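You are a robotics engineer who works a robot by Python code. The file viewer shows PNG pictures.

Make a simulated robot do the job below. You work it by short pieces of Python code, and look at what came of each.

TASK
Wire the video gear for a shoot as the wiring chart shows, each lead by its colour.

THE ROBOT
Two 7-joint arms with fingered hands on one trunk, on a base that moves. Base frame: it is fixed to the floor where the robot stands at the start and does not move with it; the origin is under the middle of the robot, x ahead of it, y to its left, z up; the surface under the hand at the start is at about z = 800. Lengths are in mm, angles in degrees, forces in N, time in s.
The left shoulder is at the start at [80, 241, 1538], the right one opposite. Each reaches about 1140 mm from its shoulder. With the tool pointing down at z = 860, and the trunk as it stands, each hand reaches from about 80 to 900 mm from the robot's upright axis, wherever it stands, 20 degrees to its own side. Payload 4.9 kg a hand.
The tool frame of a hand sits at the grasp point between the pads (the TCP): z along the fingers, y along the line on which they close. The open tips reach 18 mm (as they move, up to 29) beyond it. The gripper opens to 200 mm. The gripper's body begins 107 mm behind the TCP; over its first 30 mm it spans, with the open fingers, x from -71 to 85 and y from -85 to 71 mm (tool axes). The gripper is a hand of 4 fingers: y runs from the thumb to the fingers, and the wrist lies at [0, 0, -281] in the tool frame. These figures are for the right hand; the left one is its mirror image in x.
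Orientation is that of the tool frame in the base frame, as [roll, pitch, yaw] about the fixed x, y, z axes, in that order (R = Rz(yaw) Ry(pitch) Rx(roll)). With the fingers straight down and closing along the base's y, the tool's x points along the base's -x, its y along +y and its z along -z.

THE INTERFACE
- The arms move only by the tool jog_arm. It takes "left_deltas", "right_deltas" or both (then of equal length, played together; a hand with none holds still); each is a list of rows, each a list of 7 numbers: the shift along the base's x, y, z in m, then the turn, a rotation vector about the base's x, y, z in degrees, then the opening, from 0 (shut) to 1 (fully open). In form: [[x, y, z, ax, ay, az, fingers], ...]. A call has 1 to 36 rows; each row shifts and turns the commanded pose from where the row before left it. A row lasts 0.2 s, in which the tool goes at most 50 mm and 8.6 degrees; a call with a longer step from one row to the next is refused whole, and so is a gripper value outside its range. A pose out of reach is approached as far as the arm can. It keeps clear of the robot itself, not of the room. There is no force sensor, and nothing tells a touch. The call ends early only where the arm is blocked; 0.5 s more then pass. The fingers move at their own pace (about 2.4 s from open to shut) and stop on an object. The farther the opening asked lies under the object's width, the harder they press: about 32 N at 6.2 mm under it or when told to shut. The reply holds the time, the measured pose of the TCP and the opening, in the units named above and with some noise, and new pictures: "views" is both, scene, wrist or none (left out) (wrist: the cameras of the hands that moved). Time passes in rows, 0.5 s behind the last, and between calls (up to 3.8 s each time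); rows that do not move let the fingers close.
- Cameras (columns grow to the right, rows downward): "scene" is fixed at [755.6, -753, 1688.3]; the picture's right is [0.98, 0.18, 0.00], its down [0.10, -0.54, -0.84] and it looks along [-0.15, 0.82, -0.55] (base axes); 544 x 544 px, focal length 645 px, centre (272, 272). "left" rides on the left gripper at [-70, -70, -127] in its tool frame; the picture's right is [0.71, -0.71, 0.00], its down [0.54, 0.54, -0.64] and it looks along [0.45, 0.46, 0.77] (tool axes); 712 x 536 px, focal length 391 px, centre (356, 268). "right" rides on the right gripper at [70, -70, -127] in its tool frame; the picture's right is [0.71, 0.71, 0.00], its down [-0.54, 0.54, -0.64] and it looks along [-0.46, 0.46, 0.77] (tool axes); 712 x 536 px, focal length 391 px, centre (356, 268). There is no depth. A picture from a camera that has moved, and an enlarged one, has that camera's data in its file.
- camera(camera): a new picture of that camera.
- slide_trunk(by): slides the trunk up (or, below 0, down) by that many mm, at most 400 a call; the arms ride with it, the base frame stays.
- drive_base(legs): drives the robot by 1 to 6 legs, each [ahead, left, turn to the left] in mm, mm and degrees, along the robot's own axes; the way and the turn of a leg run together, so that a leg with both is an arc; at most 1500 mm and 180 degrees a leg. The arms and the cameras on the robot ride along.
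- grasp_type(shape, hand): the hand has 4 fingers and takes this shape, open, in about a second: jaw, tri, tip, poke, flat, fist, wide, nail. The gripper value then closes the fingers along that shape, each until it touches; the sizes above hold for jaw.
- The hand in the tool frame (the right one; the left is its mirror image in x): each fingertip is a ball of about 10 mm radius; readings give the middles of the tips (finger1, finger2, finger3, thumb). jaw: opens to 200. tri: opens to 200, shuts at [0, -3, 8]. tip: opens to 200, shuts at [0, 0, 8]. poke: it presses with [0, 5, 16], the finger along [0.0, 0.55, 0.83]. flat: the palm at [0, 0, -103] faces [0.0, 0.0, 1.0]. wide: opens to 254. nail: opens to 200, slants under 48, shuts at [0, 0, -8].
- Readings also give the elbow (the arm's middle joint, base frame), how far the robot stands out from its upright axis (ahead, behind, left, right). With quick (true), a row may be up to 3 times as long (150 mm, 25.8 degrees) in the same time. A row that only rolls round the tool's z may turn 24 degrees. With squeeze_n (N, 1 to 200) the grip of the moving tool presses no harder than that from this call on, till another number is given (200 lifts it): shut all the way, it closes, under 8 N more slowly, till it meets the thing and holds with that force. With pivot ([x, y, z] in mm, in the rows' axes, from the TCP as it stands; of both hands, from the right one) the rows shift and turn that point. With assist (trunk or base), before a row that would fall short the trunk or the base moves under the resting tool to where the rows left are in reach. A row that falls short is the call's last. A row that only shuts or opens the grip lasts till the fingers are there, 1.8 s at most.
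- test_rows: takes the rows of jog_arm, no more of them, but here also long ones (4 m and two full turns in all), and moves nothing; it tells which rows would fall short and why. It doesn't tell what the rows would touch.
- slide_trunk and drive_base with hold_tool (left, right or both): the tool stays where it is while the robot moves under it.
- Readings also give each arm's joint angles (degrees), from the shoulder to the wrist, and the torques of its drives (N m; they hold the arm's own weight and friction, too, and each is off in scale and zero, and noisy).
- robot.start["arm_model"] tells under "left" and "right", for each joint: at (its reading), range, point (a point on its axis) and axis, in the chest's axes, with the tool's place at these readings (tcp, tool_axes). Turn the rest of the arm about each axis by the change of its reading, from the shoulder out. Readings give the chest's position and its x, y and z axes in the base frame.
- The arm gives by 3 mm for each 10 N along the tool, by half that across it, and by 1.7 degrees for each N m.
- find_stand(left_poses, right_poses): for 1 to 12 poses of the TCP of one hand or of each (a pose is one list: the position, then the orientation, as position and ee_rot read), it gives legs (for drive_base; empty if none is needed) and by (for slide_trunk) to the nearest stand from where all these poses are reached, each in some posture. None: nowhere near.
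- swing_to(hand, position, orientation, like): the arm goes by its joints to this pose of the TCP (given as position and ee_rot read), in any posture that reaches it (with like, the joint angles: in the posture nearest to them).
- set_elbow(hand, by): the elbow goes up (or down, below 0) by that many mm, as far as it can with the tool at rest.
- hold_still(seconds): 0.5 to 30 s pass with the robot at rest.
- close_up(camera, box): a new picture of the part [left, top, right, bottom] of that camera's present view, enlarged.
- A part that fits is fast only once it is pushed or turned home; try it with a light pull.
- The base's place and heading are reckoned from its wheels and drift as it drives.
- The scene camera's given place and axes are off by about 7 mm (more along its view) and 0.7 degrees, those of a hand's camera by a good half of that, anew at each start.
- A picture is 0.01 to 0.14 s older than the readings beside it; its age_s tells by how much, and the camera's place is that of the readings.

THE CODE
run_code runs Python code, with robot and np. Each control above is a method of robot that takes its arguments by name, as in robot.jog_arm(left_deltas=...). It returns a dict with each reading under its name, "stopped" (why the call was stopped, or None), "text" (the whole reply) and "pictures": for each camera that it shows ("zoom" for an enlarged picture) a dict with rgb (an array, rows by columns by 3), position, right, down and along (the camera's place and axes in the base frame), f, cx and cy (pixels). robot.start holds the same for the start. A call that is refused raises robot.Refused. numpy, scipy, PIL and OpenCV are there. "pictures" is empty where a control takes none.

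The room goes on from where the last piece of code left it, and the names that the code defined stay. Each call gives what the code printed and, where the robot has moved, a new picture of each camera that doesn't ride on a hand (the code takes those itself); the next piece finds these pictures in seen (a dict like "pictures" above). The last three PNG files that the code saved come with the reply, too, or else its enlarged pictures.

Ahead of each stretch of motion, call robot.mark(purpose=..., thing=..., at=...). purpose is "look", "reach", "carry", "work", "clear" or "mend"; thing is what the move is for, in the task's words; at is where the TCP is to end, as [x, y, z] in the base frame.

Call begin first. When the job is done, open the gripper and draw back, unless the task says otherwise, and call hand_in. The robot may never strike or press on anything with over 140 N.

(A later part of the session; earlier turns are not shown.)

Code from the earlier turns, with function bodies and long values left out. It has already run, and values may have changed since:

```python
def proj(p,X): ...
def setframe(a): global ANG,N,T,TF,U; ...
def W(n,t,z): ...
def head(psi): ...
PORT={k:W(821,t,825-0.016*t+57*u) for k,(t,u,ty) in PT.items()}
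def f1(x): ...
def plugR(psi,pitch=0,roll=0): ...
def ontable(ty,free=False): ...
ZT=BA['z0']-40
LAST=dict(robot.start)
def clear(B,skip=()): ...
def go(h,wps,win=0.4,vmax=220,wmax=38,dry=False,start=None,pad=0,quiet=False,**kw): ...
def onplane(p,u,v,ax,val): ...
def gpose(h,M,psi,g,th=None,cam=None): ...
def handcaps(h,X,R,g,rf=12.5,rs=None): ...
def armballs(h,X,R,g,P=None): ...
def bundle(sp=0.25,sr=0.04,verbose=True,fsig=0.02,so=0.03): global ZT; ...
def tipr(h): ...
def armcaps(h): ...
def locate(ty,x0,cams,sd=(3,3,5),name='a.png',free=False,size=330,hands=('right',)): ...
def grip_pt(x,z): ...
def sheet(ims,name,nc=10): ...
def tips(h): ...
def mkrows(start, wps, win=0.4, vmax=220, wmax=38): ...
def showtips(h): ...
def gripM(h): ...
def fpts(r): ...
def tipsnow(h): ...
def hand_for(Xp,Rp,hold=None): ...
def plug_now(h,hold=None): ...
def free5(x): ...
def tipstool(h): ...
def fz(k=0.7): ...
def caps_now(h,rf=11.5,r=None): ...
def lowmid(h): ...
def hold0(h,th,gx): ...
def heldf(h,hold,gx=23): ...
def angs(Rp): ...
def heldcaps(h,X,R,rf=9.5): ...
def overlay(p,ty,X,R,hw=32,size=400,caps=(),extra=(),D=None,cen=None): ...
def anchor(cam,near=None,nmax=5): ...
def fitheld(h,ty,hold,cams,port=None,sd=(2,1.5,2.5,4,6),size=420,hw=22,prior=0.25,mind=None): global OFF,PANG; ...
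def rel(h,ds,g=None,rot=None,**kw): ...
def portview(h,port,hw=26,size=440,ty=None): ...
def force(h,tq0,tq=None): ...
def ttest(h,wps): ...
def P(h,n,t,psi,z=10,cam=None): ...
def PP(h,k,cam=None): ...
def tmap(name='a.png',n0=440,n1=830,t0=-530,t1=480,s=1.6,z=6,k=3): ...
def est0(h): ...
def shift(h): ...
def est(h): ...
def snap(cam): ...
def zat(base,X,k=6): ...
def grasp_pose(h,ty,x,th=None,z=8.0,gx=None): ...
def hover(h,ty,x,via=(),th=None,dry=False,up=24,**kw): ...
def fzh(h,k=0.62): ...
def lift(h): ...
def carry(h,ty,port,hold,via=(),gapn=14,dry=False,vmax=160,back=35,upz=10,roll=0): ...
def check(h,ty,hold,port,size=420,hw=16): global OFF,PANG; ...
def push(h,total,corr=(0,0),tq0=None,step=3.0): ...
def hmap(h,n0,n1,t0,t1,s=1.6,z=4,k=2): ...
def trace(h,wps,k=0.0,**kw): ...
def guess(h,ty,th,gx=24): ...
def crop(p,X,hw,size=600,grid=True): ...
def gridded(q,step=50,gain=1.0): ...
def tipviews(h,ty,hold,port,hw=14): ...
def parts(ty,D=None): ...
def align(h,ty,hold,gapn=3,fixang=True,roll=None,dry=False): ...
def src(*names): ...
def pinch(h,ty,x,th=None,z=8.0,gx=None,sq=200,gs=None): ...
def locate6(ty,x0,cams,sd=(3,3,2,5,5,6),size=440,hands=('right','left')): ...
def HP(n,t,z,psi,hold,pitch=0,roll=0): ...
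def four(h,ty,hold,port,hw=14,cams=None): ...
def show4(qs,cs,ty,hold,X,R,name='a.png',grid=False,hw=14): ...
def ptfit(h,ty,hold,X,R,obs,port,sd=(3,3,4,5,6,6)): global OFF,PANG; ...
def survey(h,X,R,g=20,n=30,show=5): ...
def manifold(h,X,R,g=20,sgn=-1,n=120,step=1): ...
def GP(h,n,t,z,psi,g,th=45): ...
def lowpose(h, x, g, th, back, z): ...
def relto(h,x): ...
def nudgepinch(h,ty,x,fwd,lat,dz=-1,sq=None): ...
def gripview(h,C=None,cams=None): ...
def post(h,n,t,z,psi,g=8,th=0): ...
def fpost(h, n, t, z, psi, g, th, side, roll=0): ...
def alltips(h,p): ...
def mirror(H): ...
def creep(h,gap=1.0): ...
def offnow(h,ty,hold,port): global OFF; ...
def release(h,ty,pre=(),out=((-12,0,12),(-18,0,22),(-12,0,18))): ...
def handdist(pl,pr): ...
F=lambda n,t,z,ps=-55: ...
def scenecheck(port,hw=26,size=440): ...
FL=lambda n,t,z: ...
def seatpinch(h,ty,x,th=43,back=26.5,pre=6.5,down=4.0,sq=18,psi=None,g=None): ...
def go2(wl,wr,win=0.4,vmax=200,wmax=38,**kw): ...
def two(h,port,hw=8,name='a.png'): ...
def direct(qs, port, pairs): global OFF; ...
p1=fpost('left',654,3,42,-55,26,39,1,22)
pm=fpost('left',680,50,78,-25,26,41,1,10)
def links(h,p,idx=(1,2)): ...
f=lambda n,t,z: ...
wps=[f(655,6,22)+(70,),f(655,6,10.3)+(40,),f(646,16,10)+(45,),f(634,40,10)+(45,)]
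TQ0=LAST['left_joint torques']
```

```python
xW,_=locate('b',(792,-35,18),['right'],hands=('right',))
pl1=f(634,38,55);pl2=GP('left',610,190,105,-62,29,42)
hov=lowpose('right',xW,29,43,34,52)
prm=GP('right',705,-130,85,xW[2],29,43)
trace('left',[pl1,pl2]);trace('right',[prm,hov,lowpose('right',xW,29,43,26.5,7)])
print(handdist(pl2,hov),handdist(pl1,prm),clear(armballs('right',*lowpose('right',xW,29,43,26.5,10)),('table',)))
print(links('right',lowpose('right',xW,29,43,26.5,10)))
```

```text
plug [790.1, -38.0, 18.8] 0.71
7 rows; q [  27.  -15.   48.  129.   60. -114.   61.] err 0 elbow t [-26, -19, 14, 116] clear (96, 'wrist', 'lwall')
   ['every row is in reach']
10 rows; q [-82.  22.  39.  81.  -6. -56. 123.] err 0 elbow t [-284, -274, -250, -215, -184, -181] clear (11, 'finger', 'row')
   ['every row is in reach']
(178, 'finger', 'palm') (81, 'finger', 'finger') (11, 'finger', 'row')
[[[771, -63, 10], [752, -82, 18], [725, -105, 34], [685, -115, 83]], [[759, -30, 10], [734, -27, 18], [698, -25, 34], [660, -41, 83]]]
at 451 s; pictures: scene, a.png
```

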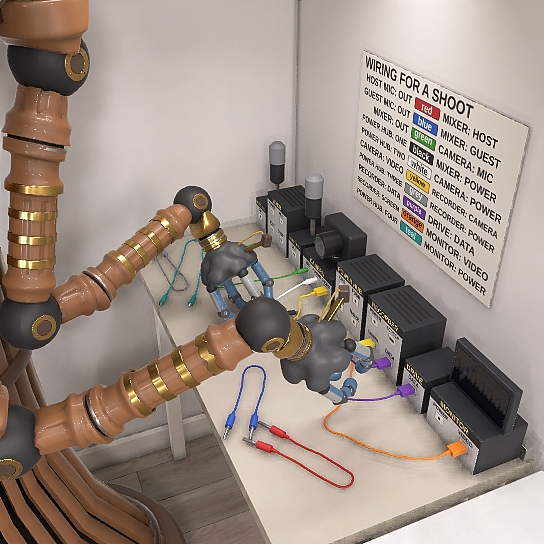

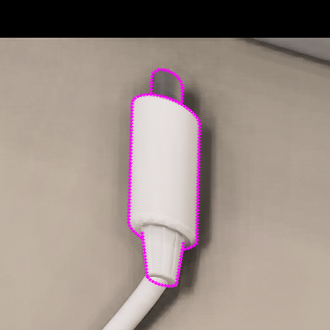

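```python
pl2=GP('left',605,140,105,-62,32,42)
hov=lowpose('right',xW,29,40,32,50);prm=GP('right',700,-150,88,xW[2],29,42)
print(handdist(pl2,hov))
robot.mark(purpose='reach',thing='free plug of the white lead',at=[float(v) for v in lowpose('right',xW,29,40,26.5,10)[0]])
go2([pl1+(110,),pl2+(170,)],[prm+(150,),hov+(120,)])
xW,_=locate('b',xW,['right','scene'],hands=('right',),size=500)
sheet([hmap('right',660,830,-130,50,4)],'b.png')
```

```text
(129, 'finger', 'palm')
left t 453.2 stop None gap 32.1 q [  55.  -17.   17.  136.   53. -115.   63.] elb [206.  64. 969.] tq [-0.36, 5.02, -1.14, 12.77, 1.48, 0.54, 0.06]
right t 453.2 stop None gap 27.8 q [-83.  17.  41.  99.  -2. -72. 121.] elb [ 161. -206.  991.] tq [0.19, 23.3, -2.64, 19.66, 0.71, 1.12, -0.03]
plug [788.4, -35.6, 45.1] 0.46
at 453 s; pictures: scene, a.png, b.png
```

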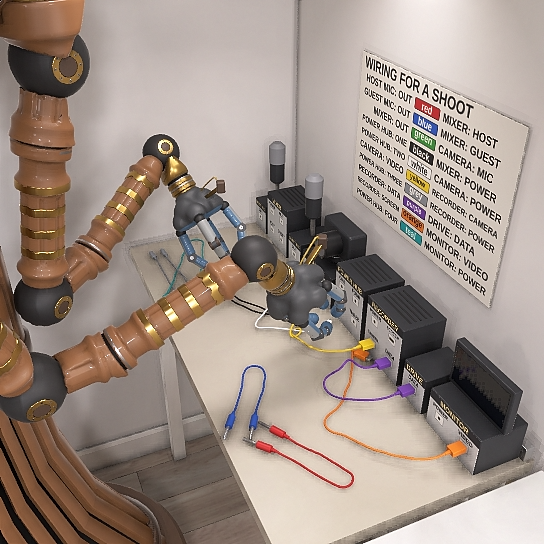

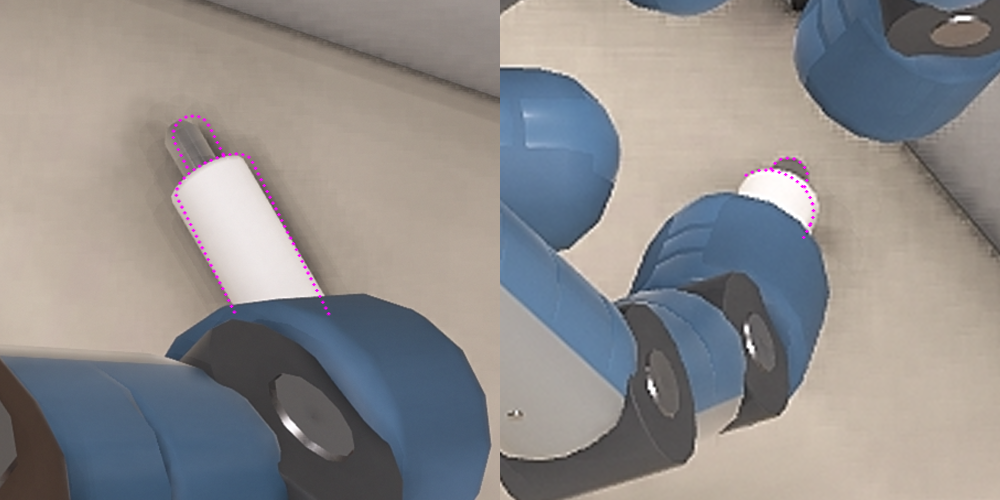

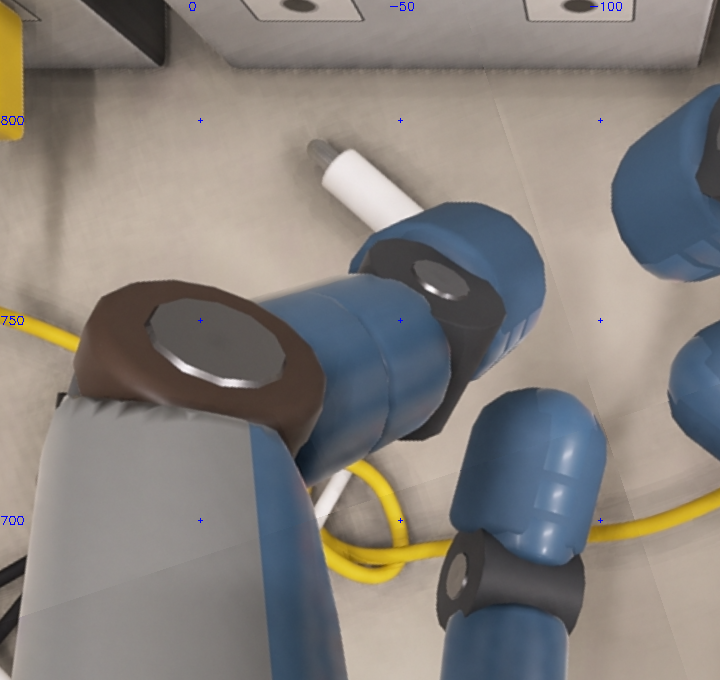

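```python
print(LAST.get('text','')[:600])
showtips('left');showtips('right')
print(f1((est('left')[0]-pl2[0])@TF),f1((est('right')[0]-hov[0])@TF))
for ps,th,bk in ((45,43,26.5),(35,43,26.5),(30,45,26.5),(45,50,26.5)):
    M=W(xW[0],xW[1],ZT+10)-bk*head(46);p=gpose('right',M,ps,29,th)
    print(ps,th,alltips('right',p),clear(armballs('right',*p),('table',)),links('right',p,(0,1,2,3)))
```

```text
time_s: 0.0
left_position: [521.2, 459.8, 1132.3]
left_ee_rot: [-179.9, -0.1, -179.9]
left_finger_gap: 199.8
left_shape: jaw
left_fingertips: [[-109.3, -0.2, 8.3], [-0.7, 110.0, 8.4], [110.0, -0.1, 7.9], [1.2, -110.2, 8.1]]
left_joint angles: [-95.3, -50.3, 99.5, 120.2, 57.1, -115.4, 114.4]
left_joint torques: [-0.94, -23.85, 8.79, 8.02, 0.31, 0.24, 0.12]
left_elbow: [150.6, 583.3, 1258.5]
right_position: [588.7, 3.4, 1215.0]
right_ee_rot: [-179.9, -0.1, 179.9]
right_finger_gap: 199.6
right_shape: jaw
right_fingertips: [[109.9, 0.2, 7.8], [-0.3, 108.5, 8.5], [-108.0, -0.3, 7.8], [0.8, -110.2, 
  tips [[-26.0, -0.2, 8.2], [0.9, 25.1, 8.0], [25.5, -0.9, 8.2], [-0.4, -26.6, 8.8]] 
  in table frame [[634.5, 117.6, 128.2], [619.3, 140.9, 103.9], [588.7, 122.3, 105.1], [603.1, 98.5, 128.8]]
  tips [[23.7, 0.2, 8.1], [0.1, 23.9, 8.4], [-22.6, -0.5, 8.2], [-0.5, -24.2, 8.0]] 
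  in table frame [[755.0, -113.8, 96.2], [731.4, -122.0, 74.0], [721.3, -90.3, 74.9], [743.8, -81.3, 96.3]]
[0.1, -7.5, -0.8] [-34.9, -58.0, 24.1]
45 43 [[800.1, -49.0, 33.6], [782.2, -66.9, 10.0], [757.7, -42.4, 10.0], [775.6, -24.5, 33.6]] (2, 'finger', 'row') [[[800, -49, 34], [804, -62, 58], [804, -81, 92], [769, -111, 136]], [[782, -67, 10], [774, -92, 18], [760, -125, 34], [728, -151, 83]], [[758, -42, 10], [733, -51, 18], [700, -65, 34], [673, -96, 83]], [[776, -25, 34], [763, -21, 58], [744, -21, 92], [714, -56, 136]]]
35 43 [[800.6, -54.3, 33.6], [779.9, -68.9, 10.0], [760.0, -40.5, 10.0], [780.8, -26.0, 33.6]] (4, 'finger', 'rec/hub') [[[801, -54, 34], [802, -68, 58], [799, -86, 92], [759, -110, 136]], [[780, -69, 10], [767, -92, 18], [748, -122, 34], [712, -143, 83]], [[760, -40, 10], [734, -44, 18], [699, -52, 34], [668, -79, 83]], [[781, -26, 34], [769, -20, 58], [750, -17, 92], [714, -46, 136]]]
30 45 [[799.8, -57.4, 34.5], [778.6, -69.7, 10.0], [761.3, -39.7, 10.0], [782.5, -27.4, 34.5]] (6, 'finger', 'row') [[[800, -57, 34], [799, -71, 58], [794, -90, 92], [750, -111, 135]], [[779, -70, 10], [764, -92, 17], [742, -120, 32], [703, -138, 80]], [[761, -40, 10], [735, -41, 17], [699, -47, 32], [664, -71, 80]], [[782, -27, 34], [770, -21, 58], [751, -17, 92], [711, -44, 135]]]
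45 50 [[797.9, -51.2, 36.5], [782.2, -66.9, 10.0], [757.7, -42.4, 10.0], [773.4, -26.7, 36.5]] (6, 'finger', 'row') [[[798, -51, 37], [800, -66, 60], [797, -88, 92], [758, -122, 130]], [[782, -67, 10], [773, -92, 15], [758, -126, 27], [723, -157, 71]], [[758, -42, 10], [732, -51, 15], [698, -66, 27], [668, -102, 71]], [[773, -27, 37], [759, -25, 60], [737, -28, 92], [703, -67, 130]]]
at 453 s; pictures: none, as the robot has not moved
```

```python
M=W(xW[0],xW[1],ZT+44)-31*head(46);hov=gpose('right',M,33,29,44)
trace('right',[hov+(110,)])
go('right',[hov+(110,)],win=0.3)
xW,_=locate('b',(788,-35,47),['right','scene'],hands=('right',),size=500)
sheet([hmap('right',660,830,-130,50,4)],'b.png')
```

```text
6 rows; q [-77.  23.  39.  85.   8. -65. 102.] err 0 elbow t [-203, -200, -192, -189] clear (8, 'finger', 'rec/hub')
   ['every row is in reach']
right t 454.7 stop None gap 27.8 q [-77.  23.  39.  86.   8. -65. 103.] elb [ 200. -193. 1005.] tq [0.82, 29.5, -2.82, 19.43, 1.31, 1.18, -0.02]
  err [2.5, 0.1, -2.0] [-0.   0.1  0.1]
plug [788.4, -36.7, 49.1] 0.72
at 455 s; pictures: scene, a.png, b.png
```

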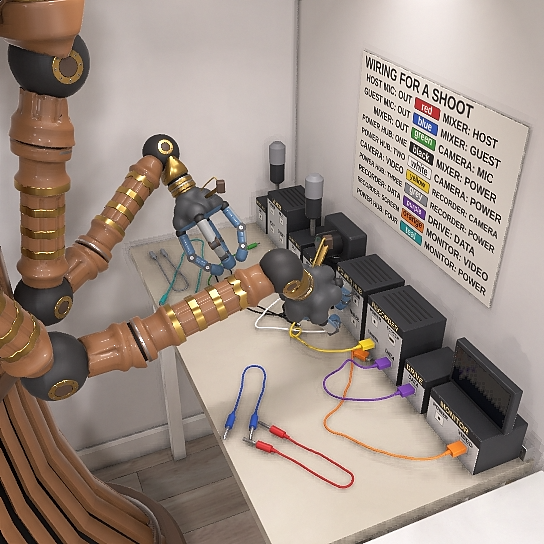

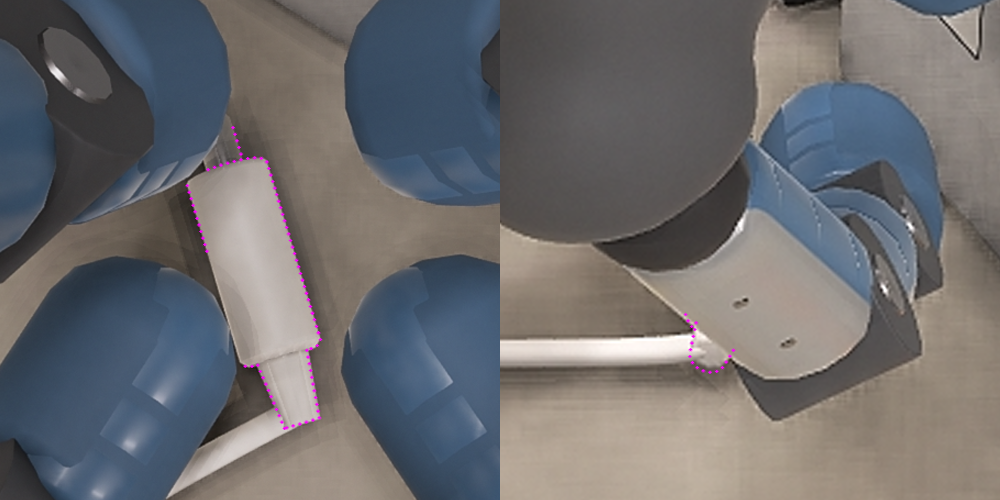

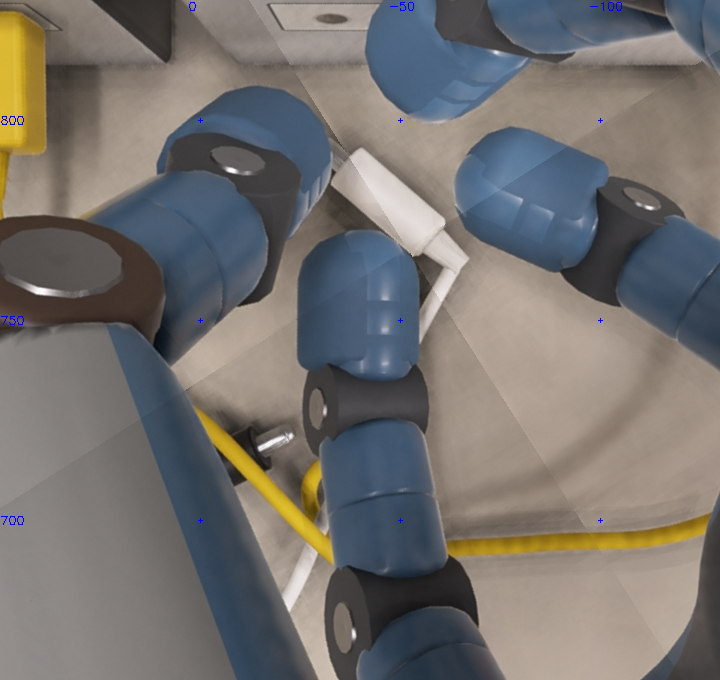

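```python
TQ0=LAST['right_joint torques']
ims=seatpinch('right','b',xW,th=44,back=27,psi=36)
showtips('right');print(force('right',TQ0))
sheet(ims,'a.png',nc=2)
```

```text
down [[-32.4, -14.0, 10.3], [-24.9, 17.5, 11.0]] [1.31, 26.86, -2.34, 16.03, 0.27, 1.12, 0.09]
right t 457.3 stop None gap 12.6 tq [0.26, 26.72, -2.82, 16.64, 0.92, 0.73, -0.01] 
  tips [[11.3, -1.5, 5.9], [3.0, 14.2, 7.2], [-14.0, -2.9, 7.5], [0.2, -13.5, 7.0]]
  shut [[-23.9, -12.6, 10.5], [-18.1, 10.8, 10.4]]
  tips [[11.3, -1.5, 5.9], [3.0, 14.2, 7.2], [-14.0, -2.9, 7.5], [0.2, -13.5, 7.0]] 
  in table frame [[788.4, -52.1, 23.2], [782.2, -63.0, 10.5], [768.3, -43.3, 10.4], [779.8, -38.1, 22.9]]
[2.0, 1.3, -5.7]
at 459 s; pictures: scene, a.png
```

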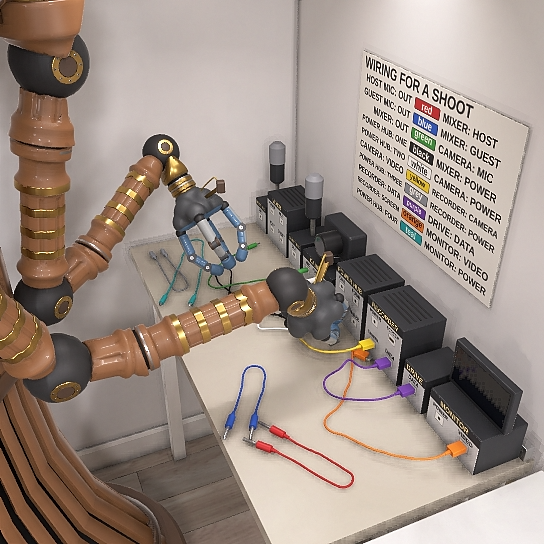

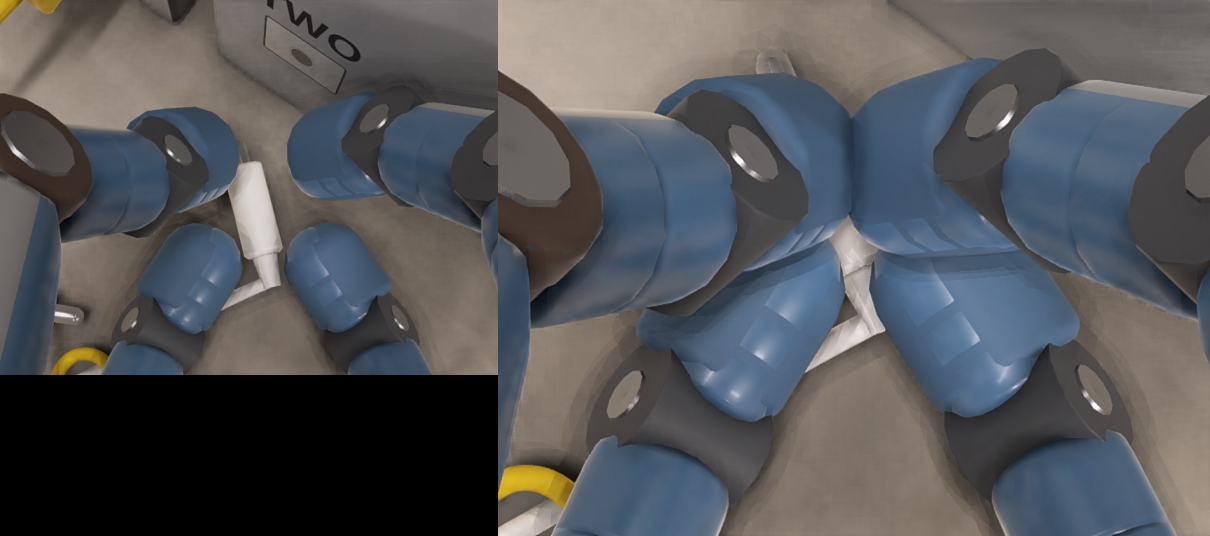

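```python
x2,_=locate('b',(788.4,-36.7,52),['right'],hands=('right',),size=700)
X,R=est('right');Xp,Rp=ontable('b',False)(list(x2));Hw=(R.T@(Xp-X),R.T@Rp)
print(alltips('right',hand_for(PORT['hub2'],plugR(0),Hw)+(6,)))
```

```text
plug [789.1, -36.5, 51.4] 0.74
[[802.8, -48.0, 55.8], [790.0, -44.4, 43.0], [795.0, -26.7, 43.1], [807.7, -30.3, 55.8]]
at 463 s; pictures: scene, a.png
```

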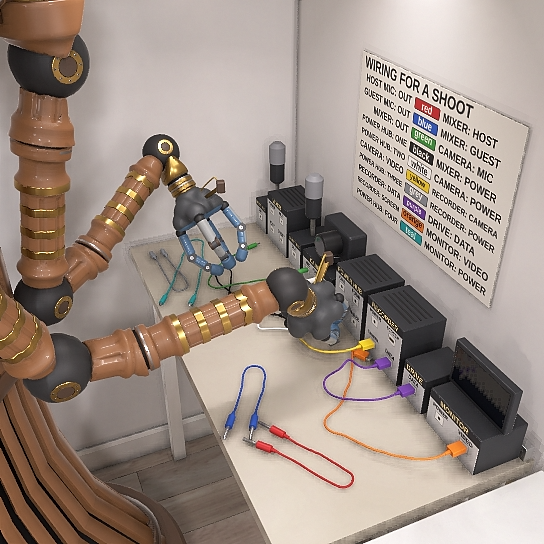

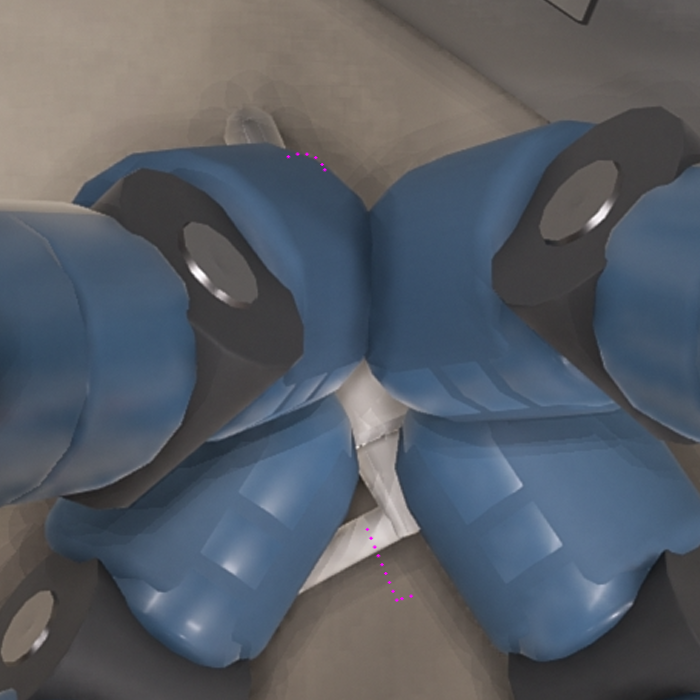

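```python
C=Xp-Rp[:,0]*10;q=crop(zat(snap('right'),C,2.5),C,34);sheet([gridded(q,gain=1.2)],'a.png')
```

```text
at 466 s; pictures: a.png
```

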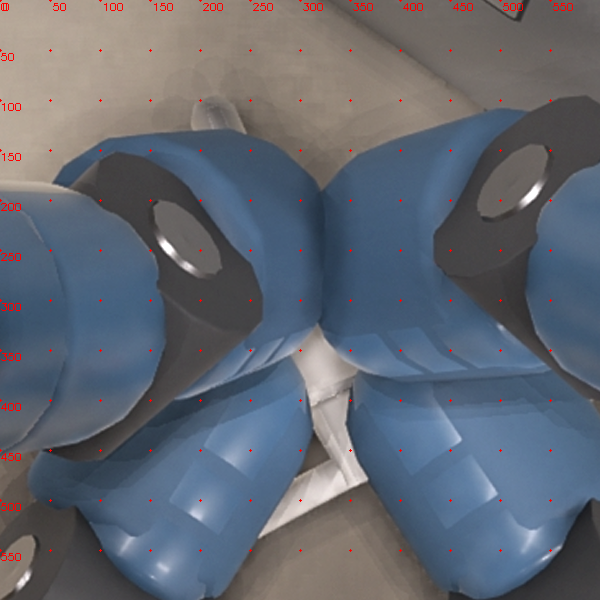

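```python
def onz(q,uv,z):
    d=q['along']+q['right']*(uv[0]-q['cx'])/q['f']+q['down']*(uv[1]-q['cy'])/q['f'];return (q['position']+d*(ZT+z-q['position'][2])/d[2])
a=onz(q,(209,98),6)@TF;b=onz(q,(352,484),6)@TF;c=onz(q,(333,388),11)@TF
ps=np.degrees(np.arctan2(a[1]-b[1],a[0]-b[0]));print(f1(a),f1(b),f1(c),ps,np.linalg.norm(a-b))
x2=np.array([a[0]-9*np.cos(np.radians(ps)),a[1]-9*np.sin(np.radians(ps)),ps]);print(x2,relto('right',x2))
Xp,Rp=ontable('b',False)(list(x2));Hw=(R.T@(Xp-X),R.T@Rp)
```

```text
[795.9, -22.4, 805.7] [769.1, -61.1, 805.7] [776.2, -53.3, 810.7] 55.419682734999284 47.08193369724351
[790.8 -29.8  55.4] [[-32.2, -11.8, 10.5], [-23.9, 10.8, 10.4]]
at 468 s; pictures: none, as the robot has not moved
```

```python
tgt=HP(790,-36,40,0,Hw)
robot.mark(purpose='carry',thing='white lead plug to power hub socket two',at=[float(v) for v in tgt[0]])
w1=HP(787,-34,13,50,Hw)+(6,30);w2=HP(784,-36,17,12,Hw)+(6,40)
trace('right',[w1,w2,tgt+(6,40)])
go('right',[w1,w2],win=0.3,wmax=30)
showtips('right')
qs,cs,Xh,Rh=four('right','b',Hw,'hub2');show4(qs,cs,'b',Hw,Xh,Rh,grid=True)
```

```text
12 rows; q [-100.   35.   58.   75.  -54.  -58.  171.] err 0 elbow t [-195, -194, -186, -165, -137, -113, -70] clear (14, 'finger', 'rec/hub')
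   ['every row is in reach']
right t 471.6 stop None gap 11.9 q [-94.  25.  45.  81. -36. -58. 162.] elb [ 165. -141. 1014.] tq [0.9, 27.86, -4.29, 18.87, -0.73, 1.01, 0.04]
  err [-1.0, -0.3, -0.3] [-0.1  0.1  0.1]
  tips [[11.5, -0.4, 5.5], [3.0, 14.2, 7.2], [-14.0, -2.9, 7.5], [0.2, -13.5, 7.0]] 
  in table frame [[765.1, -51.6, 33.7], [754.0, -54.5, 21.2], [757.4, -30.6, 21.0], [769.3, -34.8, 33.5]]
at 477 s; pictures: scene, a.png
```

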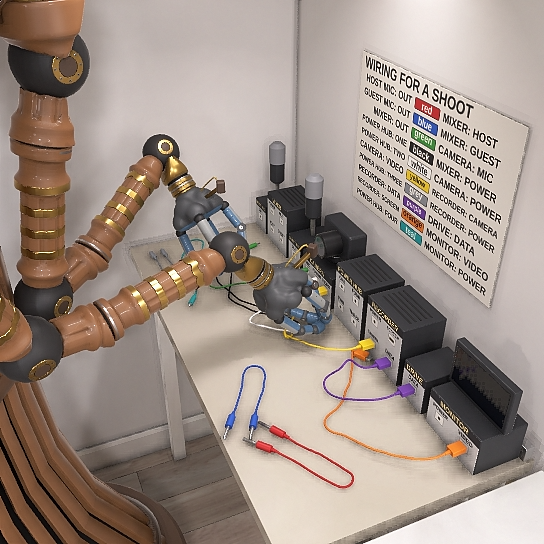

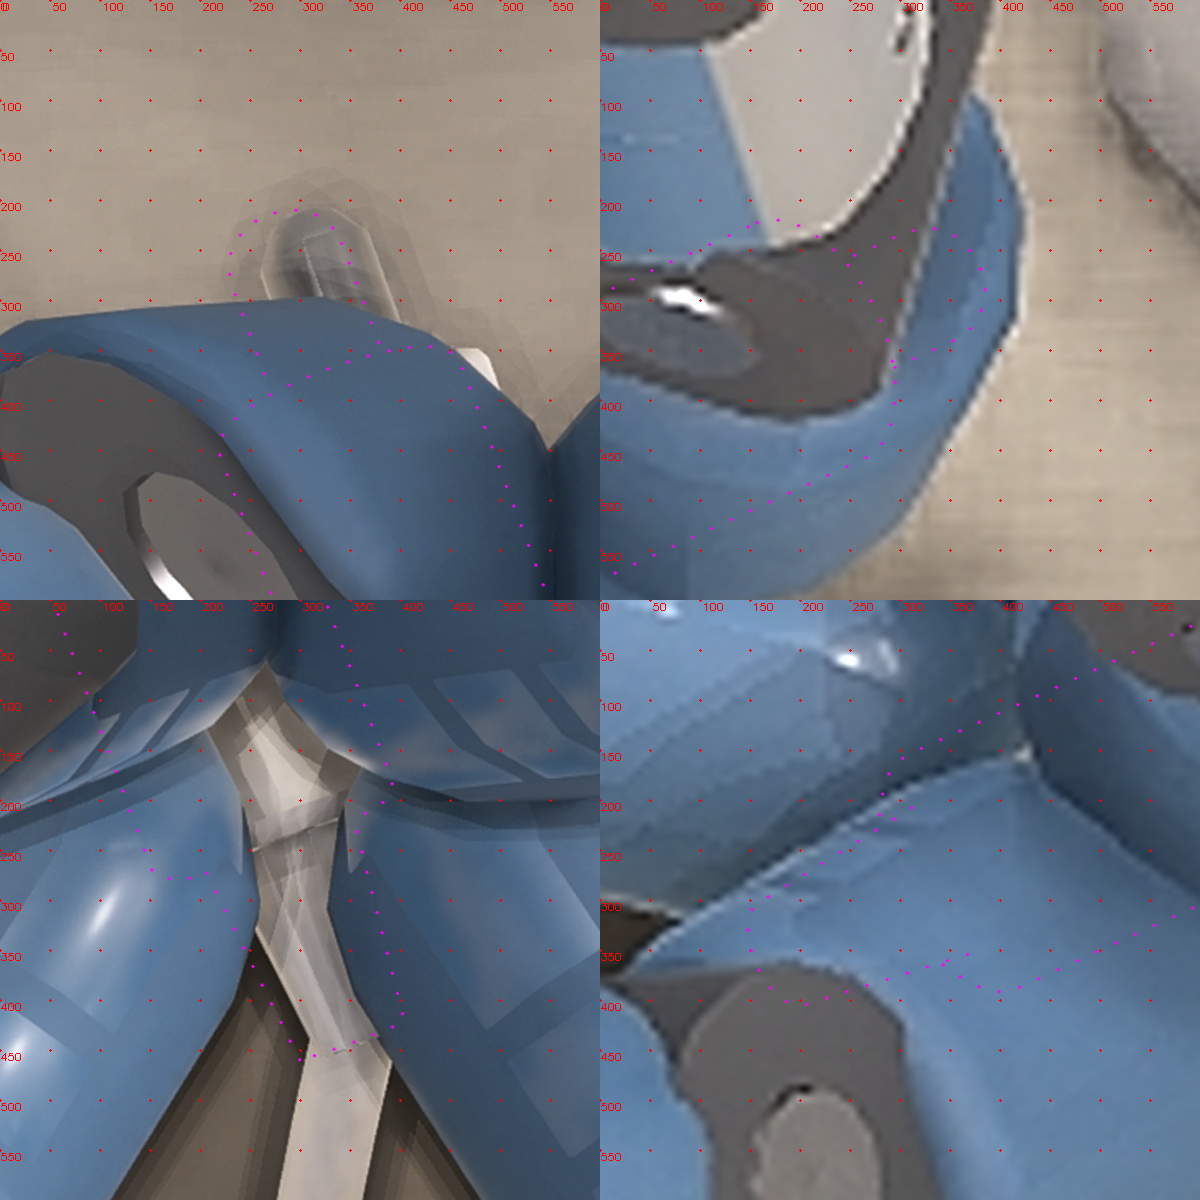

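```python
Hw=ptfit('right','b',Hw,Xh,Rh,[(qs[0],(9,0,0),(303,212),5),(qs[0],[(0,0,0),(9,0,0)],(333,298),5),(qs[2],(-37.6,0,0),(345,446),8)],'hub2',sd=(3,3,0.5,5,2,2))
tgt=HP(793,-36,40,0,Hw)
trace('right',[tgt+(6,40)])
go('right',[tgt+(6,40)],win=0.3,wmax=30)
qs,cs,Xh,Rh=four('right','b',Hw,'hub2');show4(qs,cs,'b',Hw,Xh,Rh,grid=True)
b=snap('left');print(proj(b,W(795,-36,ZT+40)),f1(b['position']@TF));sheet([b['rgb'],snap('right')['rgb']],'b.png',nc=2)
```

```text
x [-0.4, -0.2, 0.1, -2.4, 0.8, 0.0] res [0.3, 0.2, 0.2, -0.1, -0.5] sd [0.3, 0.3, 0.5, 0.5, 1.7, 2.0] 
tip-port [-21.3, -0.0, -23.4] [9.8, 0.7, -0.1]
6 rows; q [-93.  31.  45.  76. -46. -62. 172.] err 0 elbow t [-137, -128, -112, -104] clear (25, 'finger', 'row')
   ['every row is in reach']
right t 481.7 stop None gap 11.9 q [-94.  30.  45.  77. -46. -62. 173.] elb [ 188. -109. 1034.] tq [0.58, 30.0, -4.98, 18.74, -1.14, 0.92, 0.06]
  err [1.4, -0.6, -0.9] [ 0.1 -0.5 -0.2]
[ 226.1 -102. ] [604.2, 136.5, 1086.8]
at 489 s; pictures: scene, a.png, b.png
```

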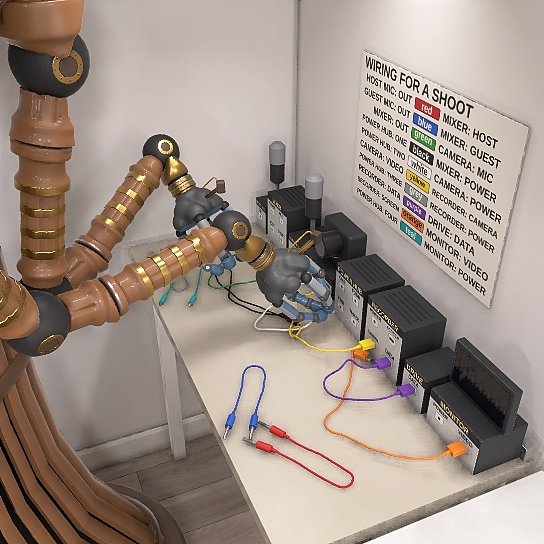

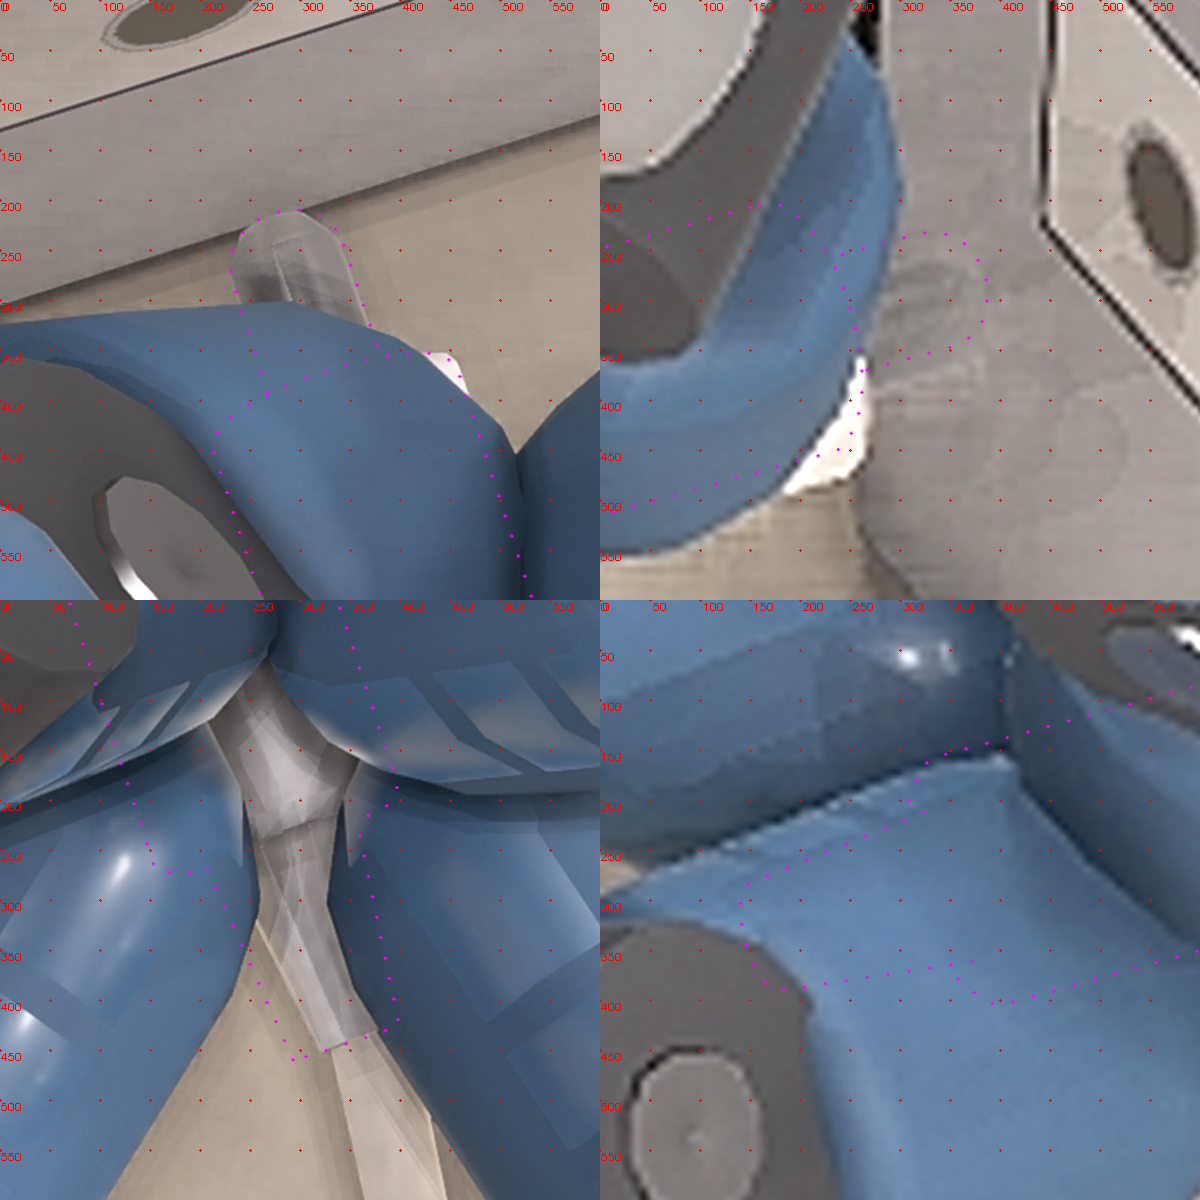

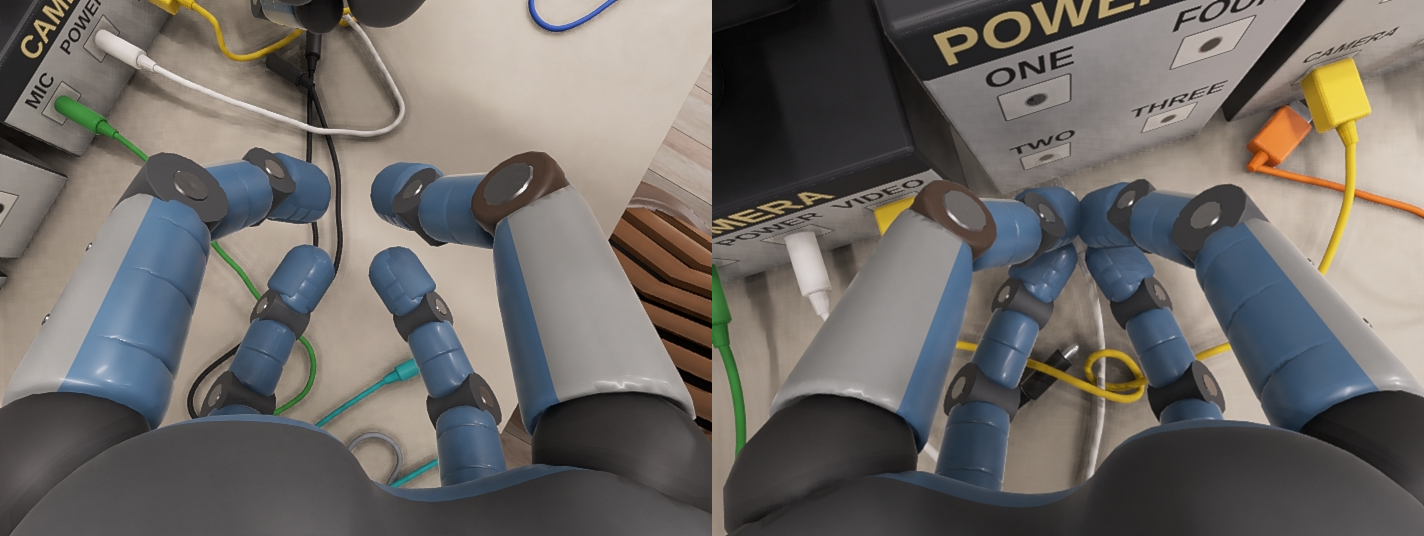

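```python
Hw1=ptfit('right','b',Hw,Xh,Rh,[(qs[0],(9,0,0),(278,213),5),(qs[0],[(0,0,0),(9,0,0)],(300,298),5),(qs[1],(9,0,0),(386,316),8),(qs[1],[(0,-3.3,-5.0),(-28,-3.3,-5.0)],(195,493),4),(qs[2],(-37.6,0,0),(345,444),8)],'hub2',sd=(3,3,1.0,5,4,2))
show4(qs,cs,'b',Hw1,Xh,Rh)
print([ (j['range']) for j in robot.start['arm_model']['right']['joints']] if 'joints' in robot.start['arm_model']['right'] else robot.start['arm_model']['right'].keys())
align('right','b',Hw1,3,dry=True)
```

```text
x [0.4, -0.1, -1.0, -0.3, -1.5, -0.1] res [0.1, 1.3, -0.6, 0.0, -0.4, -0.3, -0.5, -2.2] sd [0.3, 0.3, 0.7, 0.5, 1.8, 2.0] 
tip-port [-9.9, -1.4, -2.3] [-0.5, -1.0, -0.0]
dict_keys(['at', 'range', 'point', 'axis', 'slides', 'tcp', 'tool_axes'])
3 rows (array([-93.,  31.,  46.,  75., -47., -60., 172.]), 0, (18, 'finger', 'rec/hub'), array([ 190., -103., 1041.])) ['every row is in reach']
at 492 s; pictures: scene, a.png
```

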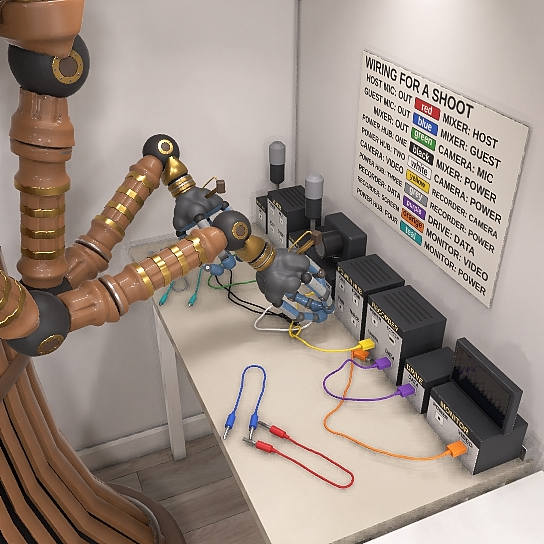

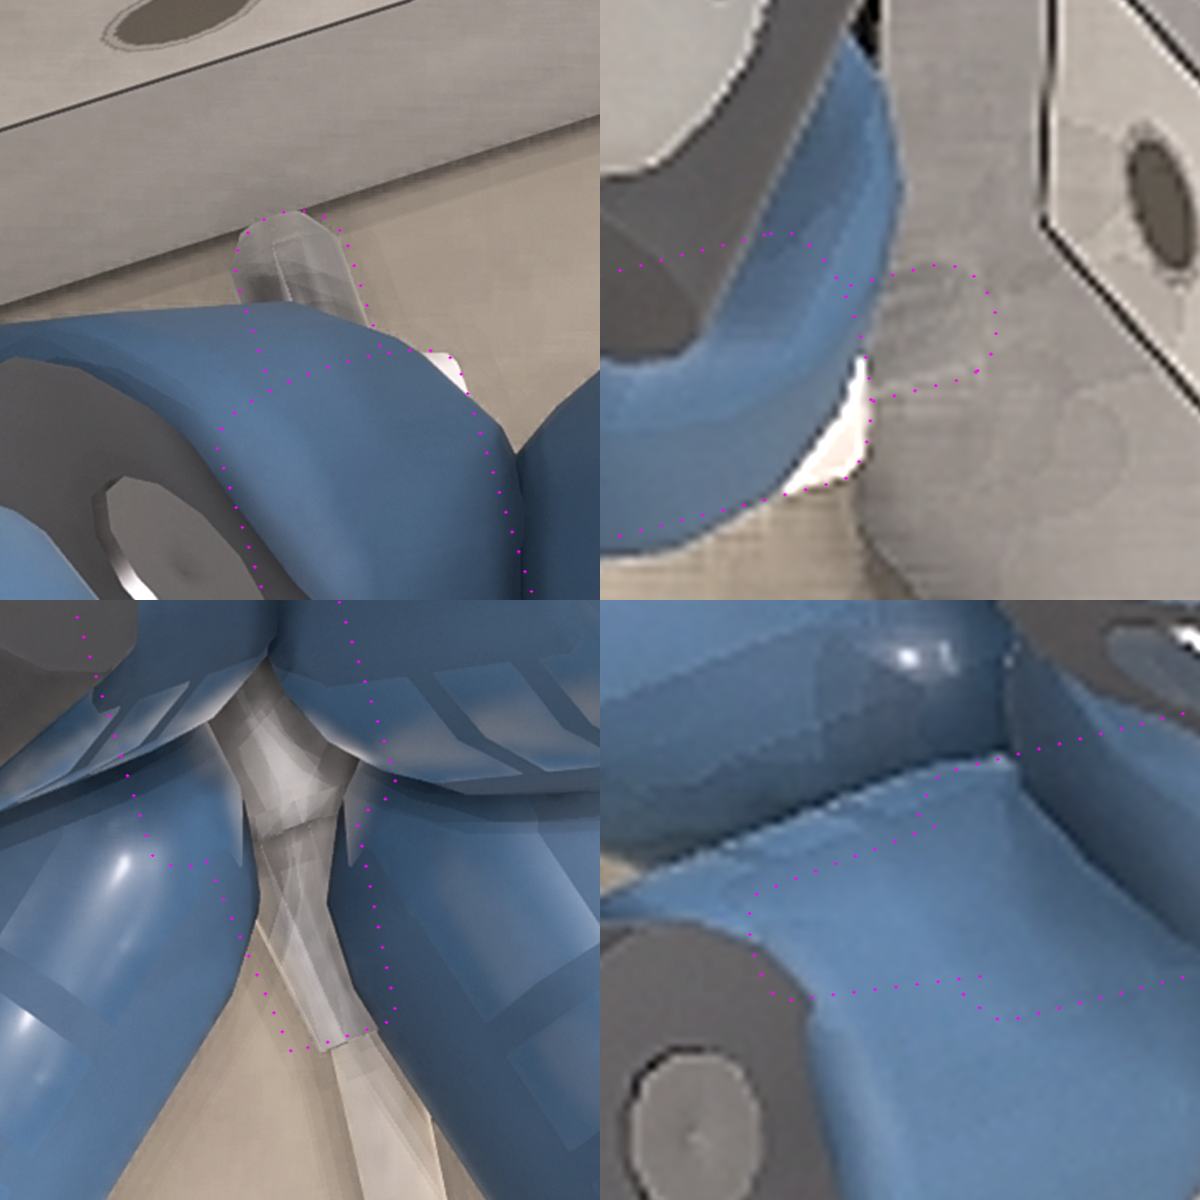

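```python
Hw=Hw1
align('right','b',Hw,3)
offnow('right','b',Hw,'hub2')
q2=two('right','hub2',hw=9)
```

```text
off [-2.6  0.4 -0.9] [0.0, -0.2, 0.0] 3 q [-93.7, 31.2, 46.2, 75.8, -46.9, -60.4, 172.1]
at 499 s; pictures: scene, a.png
```

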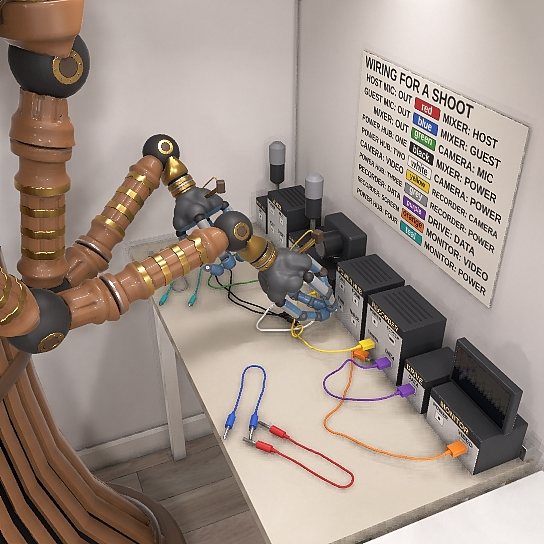

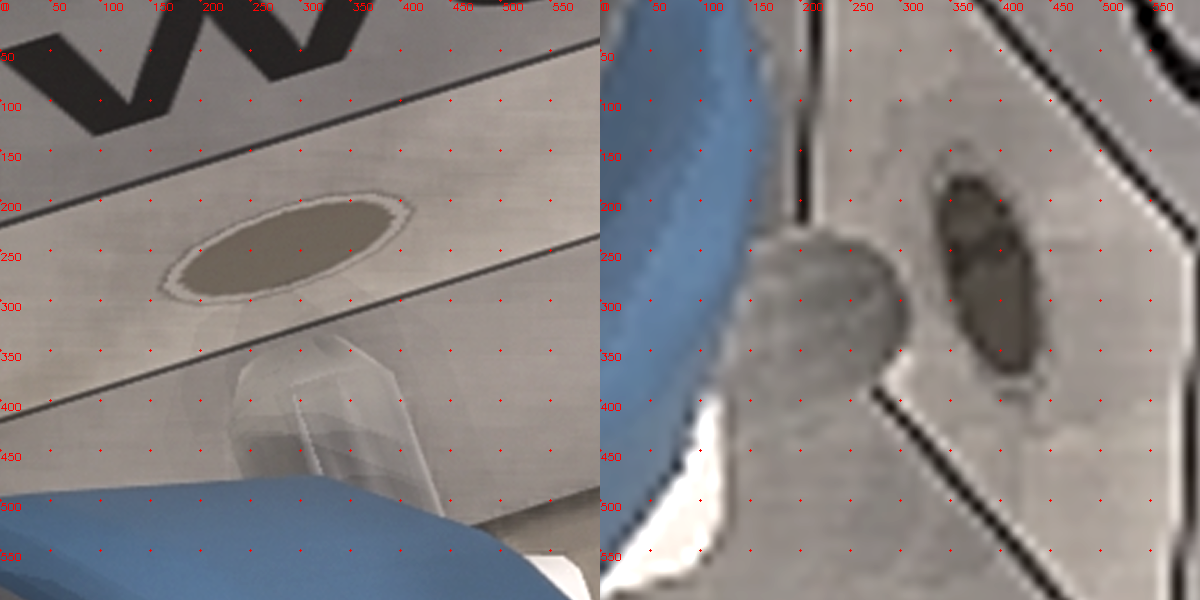

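```python
o=direct(q2,'hub2',[((287,248),(300,345)),((388,276),(296,308))])
robot.mark(purpose='work',thing='push the white plug into power hub socket two',at=[float(v) for v in est('right')[0]+N*13])
TQ0=LAST['right_joint torques'];X0=est('right')[0]
push('right',-o[0]+9+5,corr=(-o[1],-o[2]))
print(f1((est('right')[0]-X0)@TF))
def seatview(h,port,ty,hw=26):
    ims=[]
    for c in (h,'scene'):
        b=snap(c);C=PORT[port]-N*18;p=zat(b,C,4 if c==h else 6)
        if c==h: p['position']=p['position']+anchor(h,port)[0]
        ims.append(overlay(p,ty,PORT[port],plugR(0),hw=hw,size=600,cen=C))
    sheet(ims,'a.png')
seatview('right','hub2','b')
```

```text
tip-hole [-2.8  0.5 -0.7] res [0.0, 1.4, 1.4, -0.5] sd/3px [0.1 0.1 0.1]
right t 503.5 stop None gap 11.8 tq [3.3, 36.22, -5.45, 21.89, -1.4, 2.74, 0.03] 
  tips [[10.7, 1.3, 4.7], [3.2, 16.2, 8.1], [-14.1, -0.3, 7.2], [0.2, -12.3, 6.2]]
  force [7.1, -0.6, 2.2]
[12.0, 0.5, 2.4]
at 503 s; pictures: scene, a.png
```

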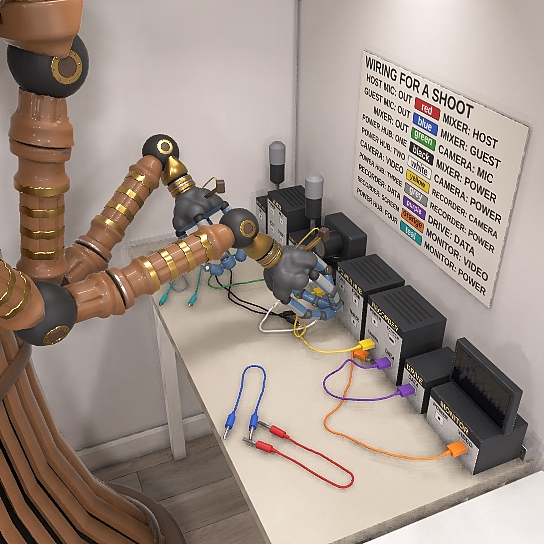

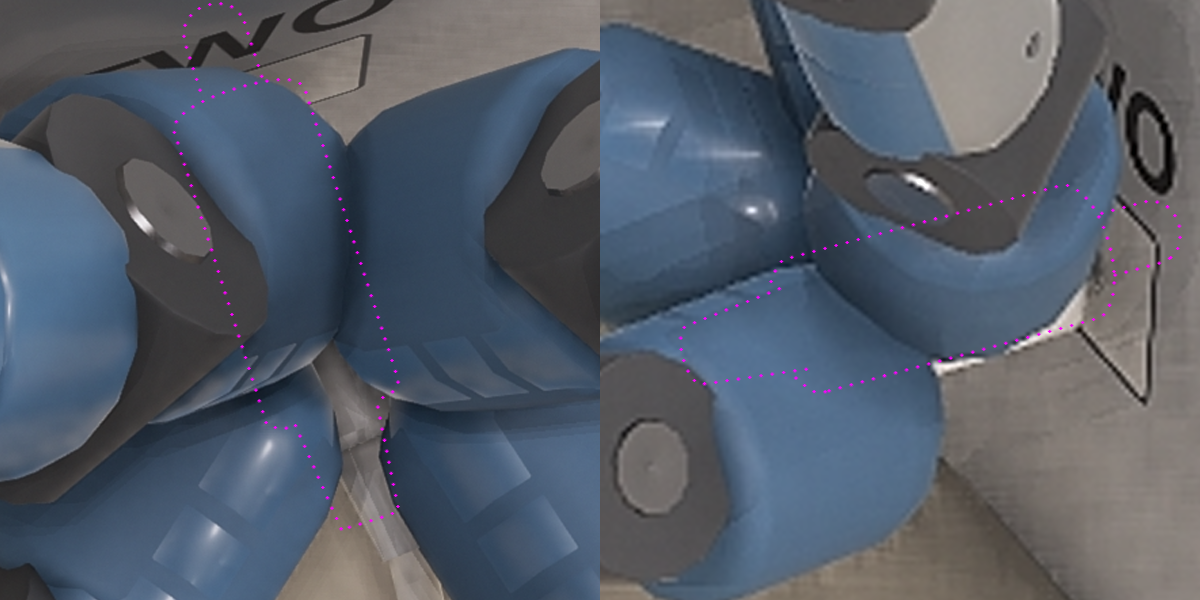

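```python
rel('right',[[1.5,1.5,0],[2.5,0,0],[2.5,0,0]]);print(force('right',TQ0),f1((est('right')[0]-X0)@TF))
seatview('right','hub2','b')
```

```text
right t 504.6 stop None gap 12.7 tq [5.7, 39.69, -5.63, 23.63, -1.76, 3.88, 0.03] 
  tips [[7.2, 2.0, 4.1], [4.7, 16.7, 7.1], [-12.3, 0.4, 5.0], [-0.2, -9.1, 4.8]]
[12.1, -1.2, 3.4] [17.3, 3.5, 1.2]
at 509 s; pictures: scene, a.png
```

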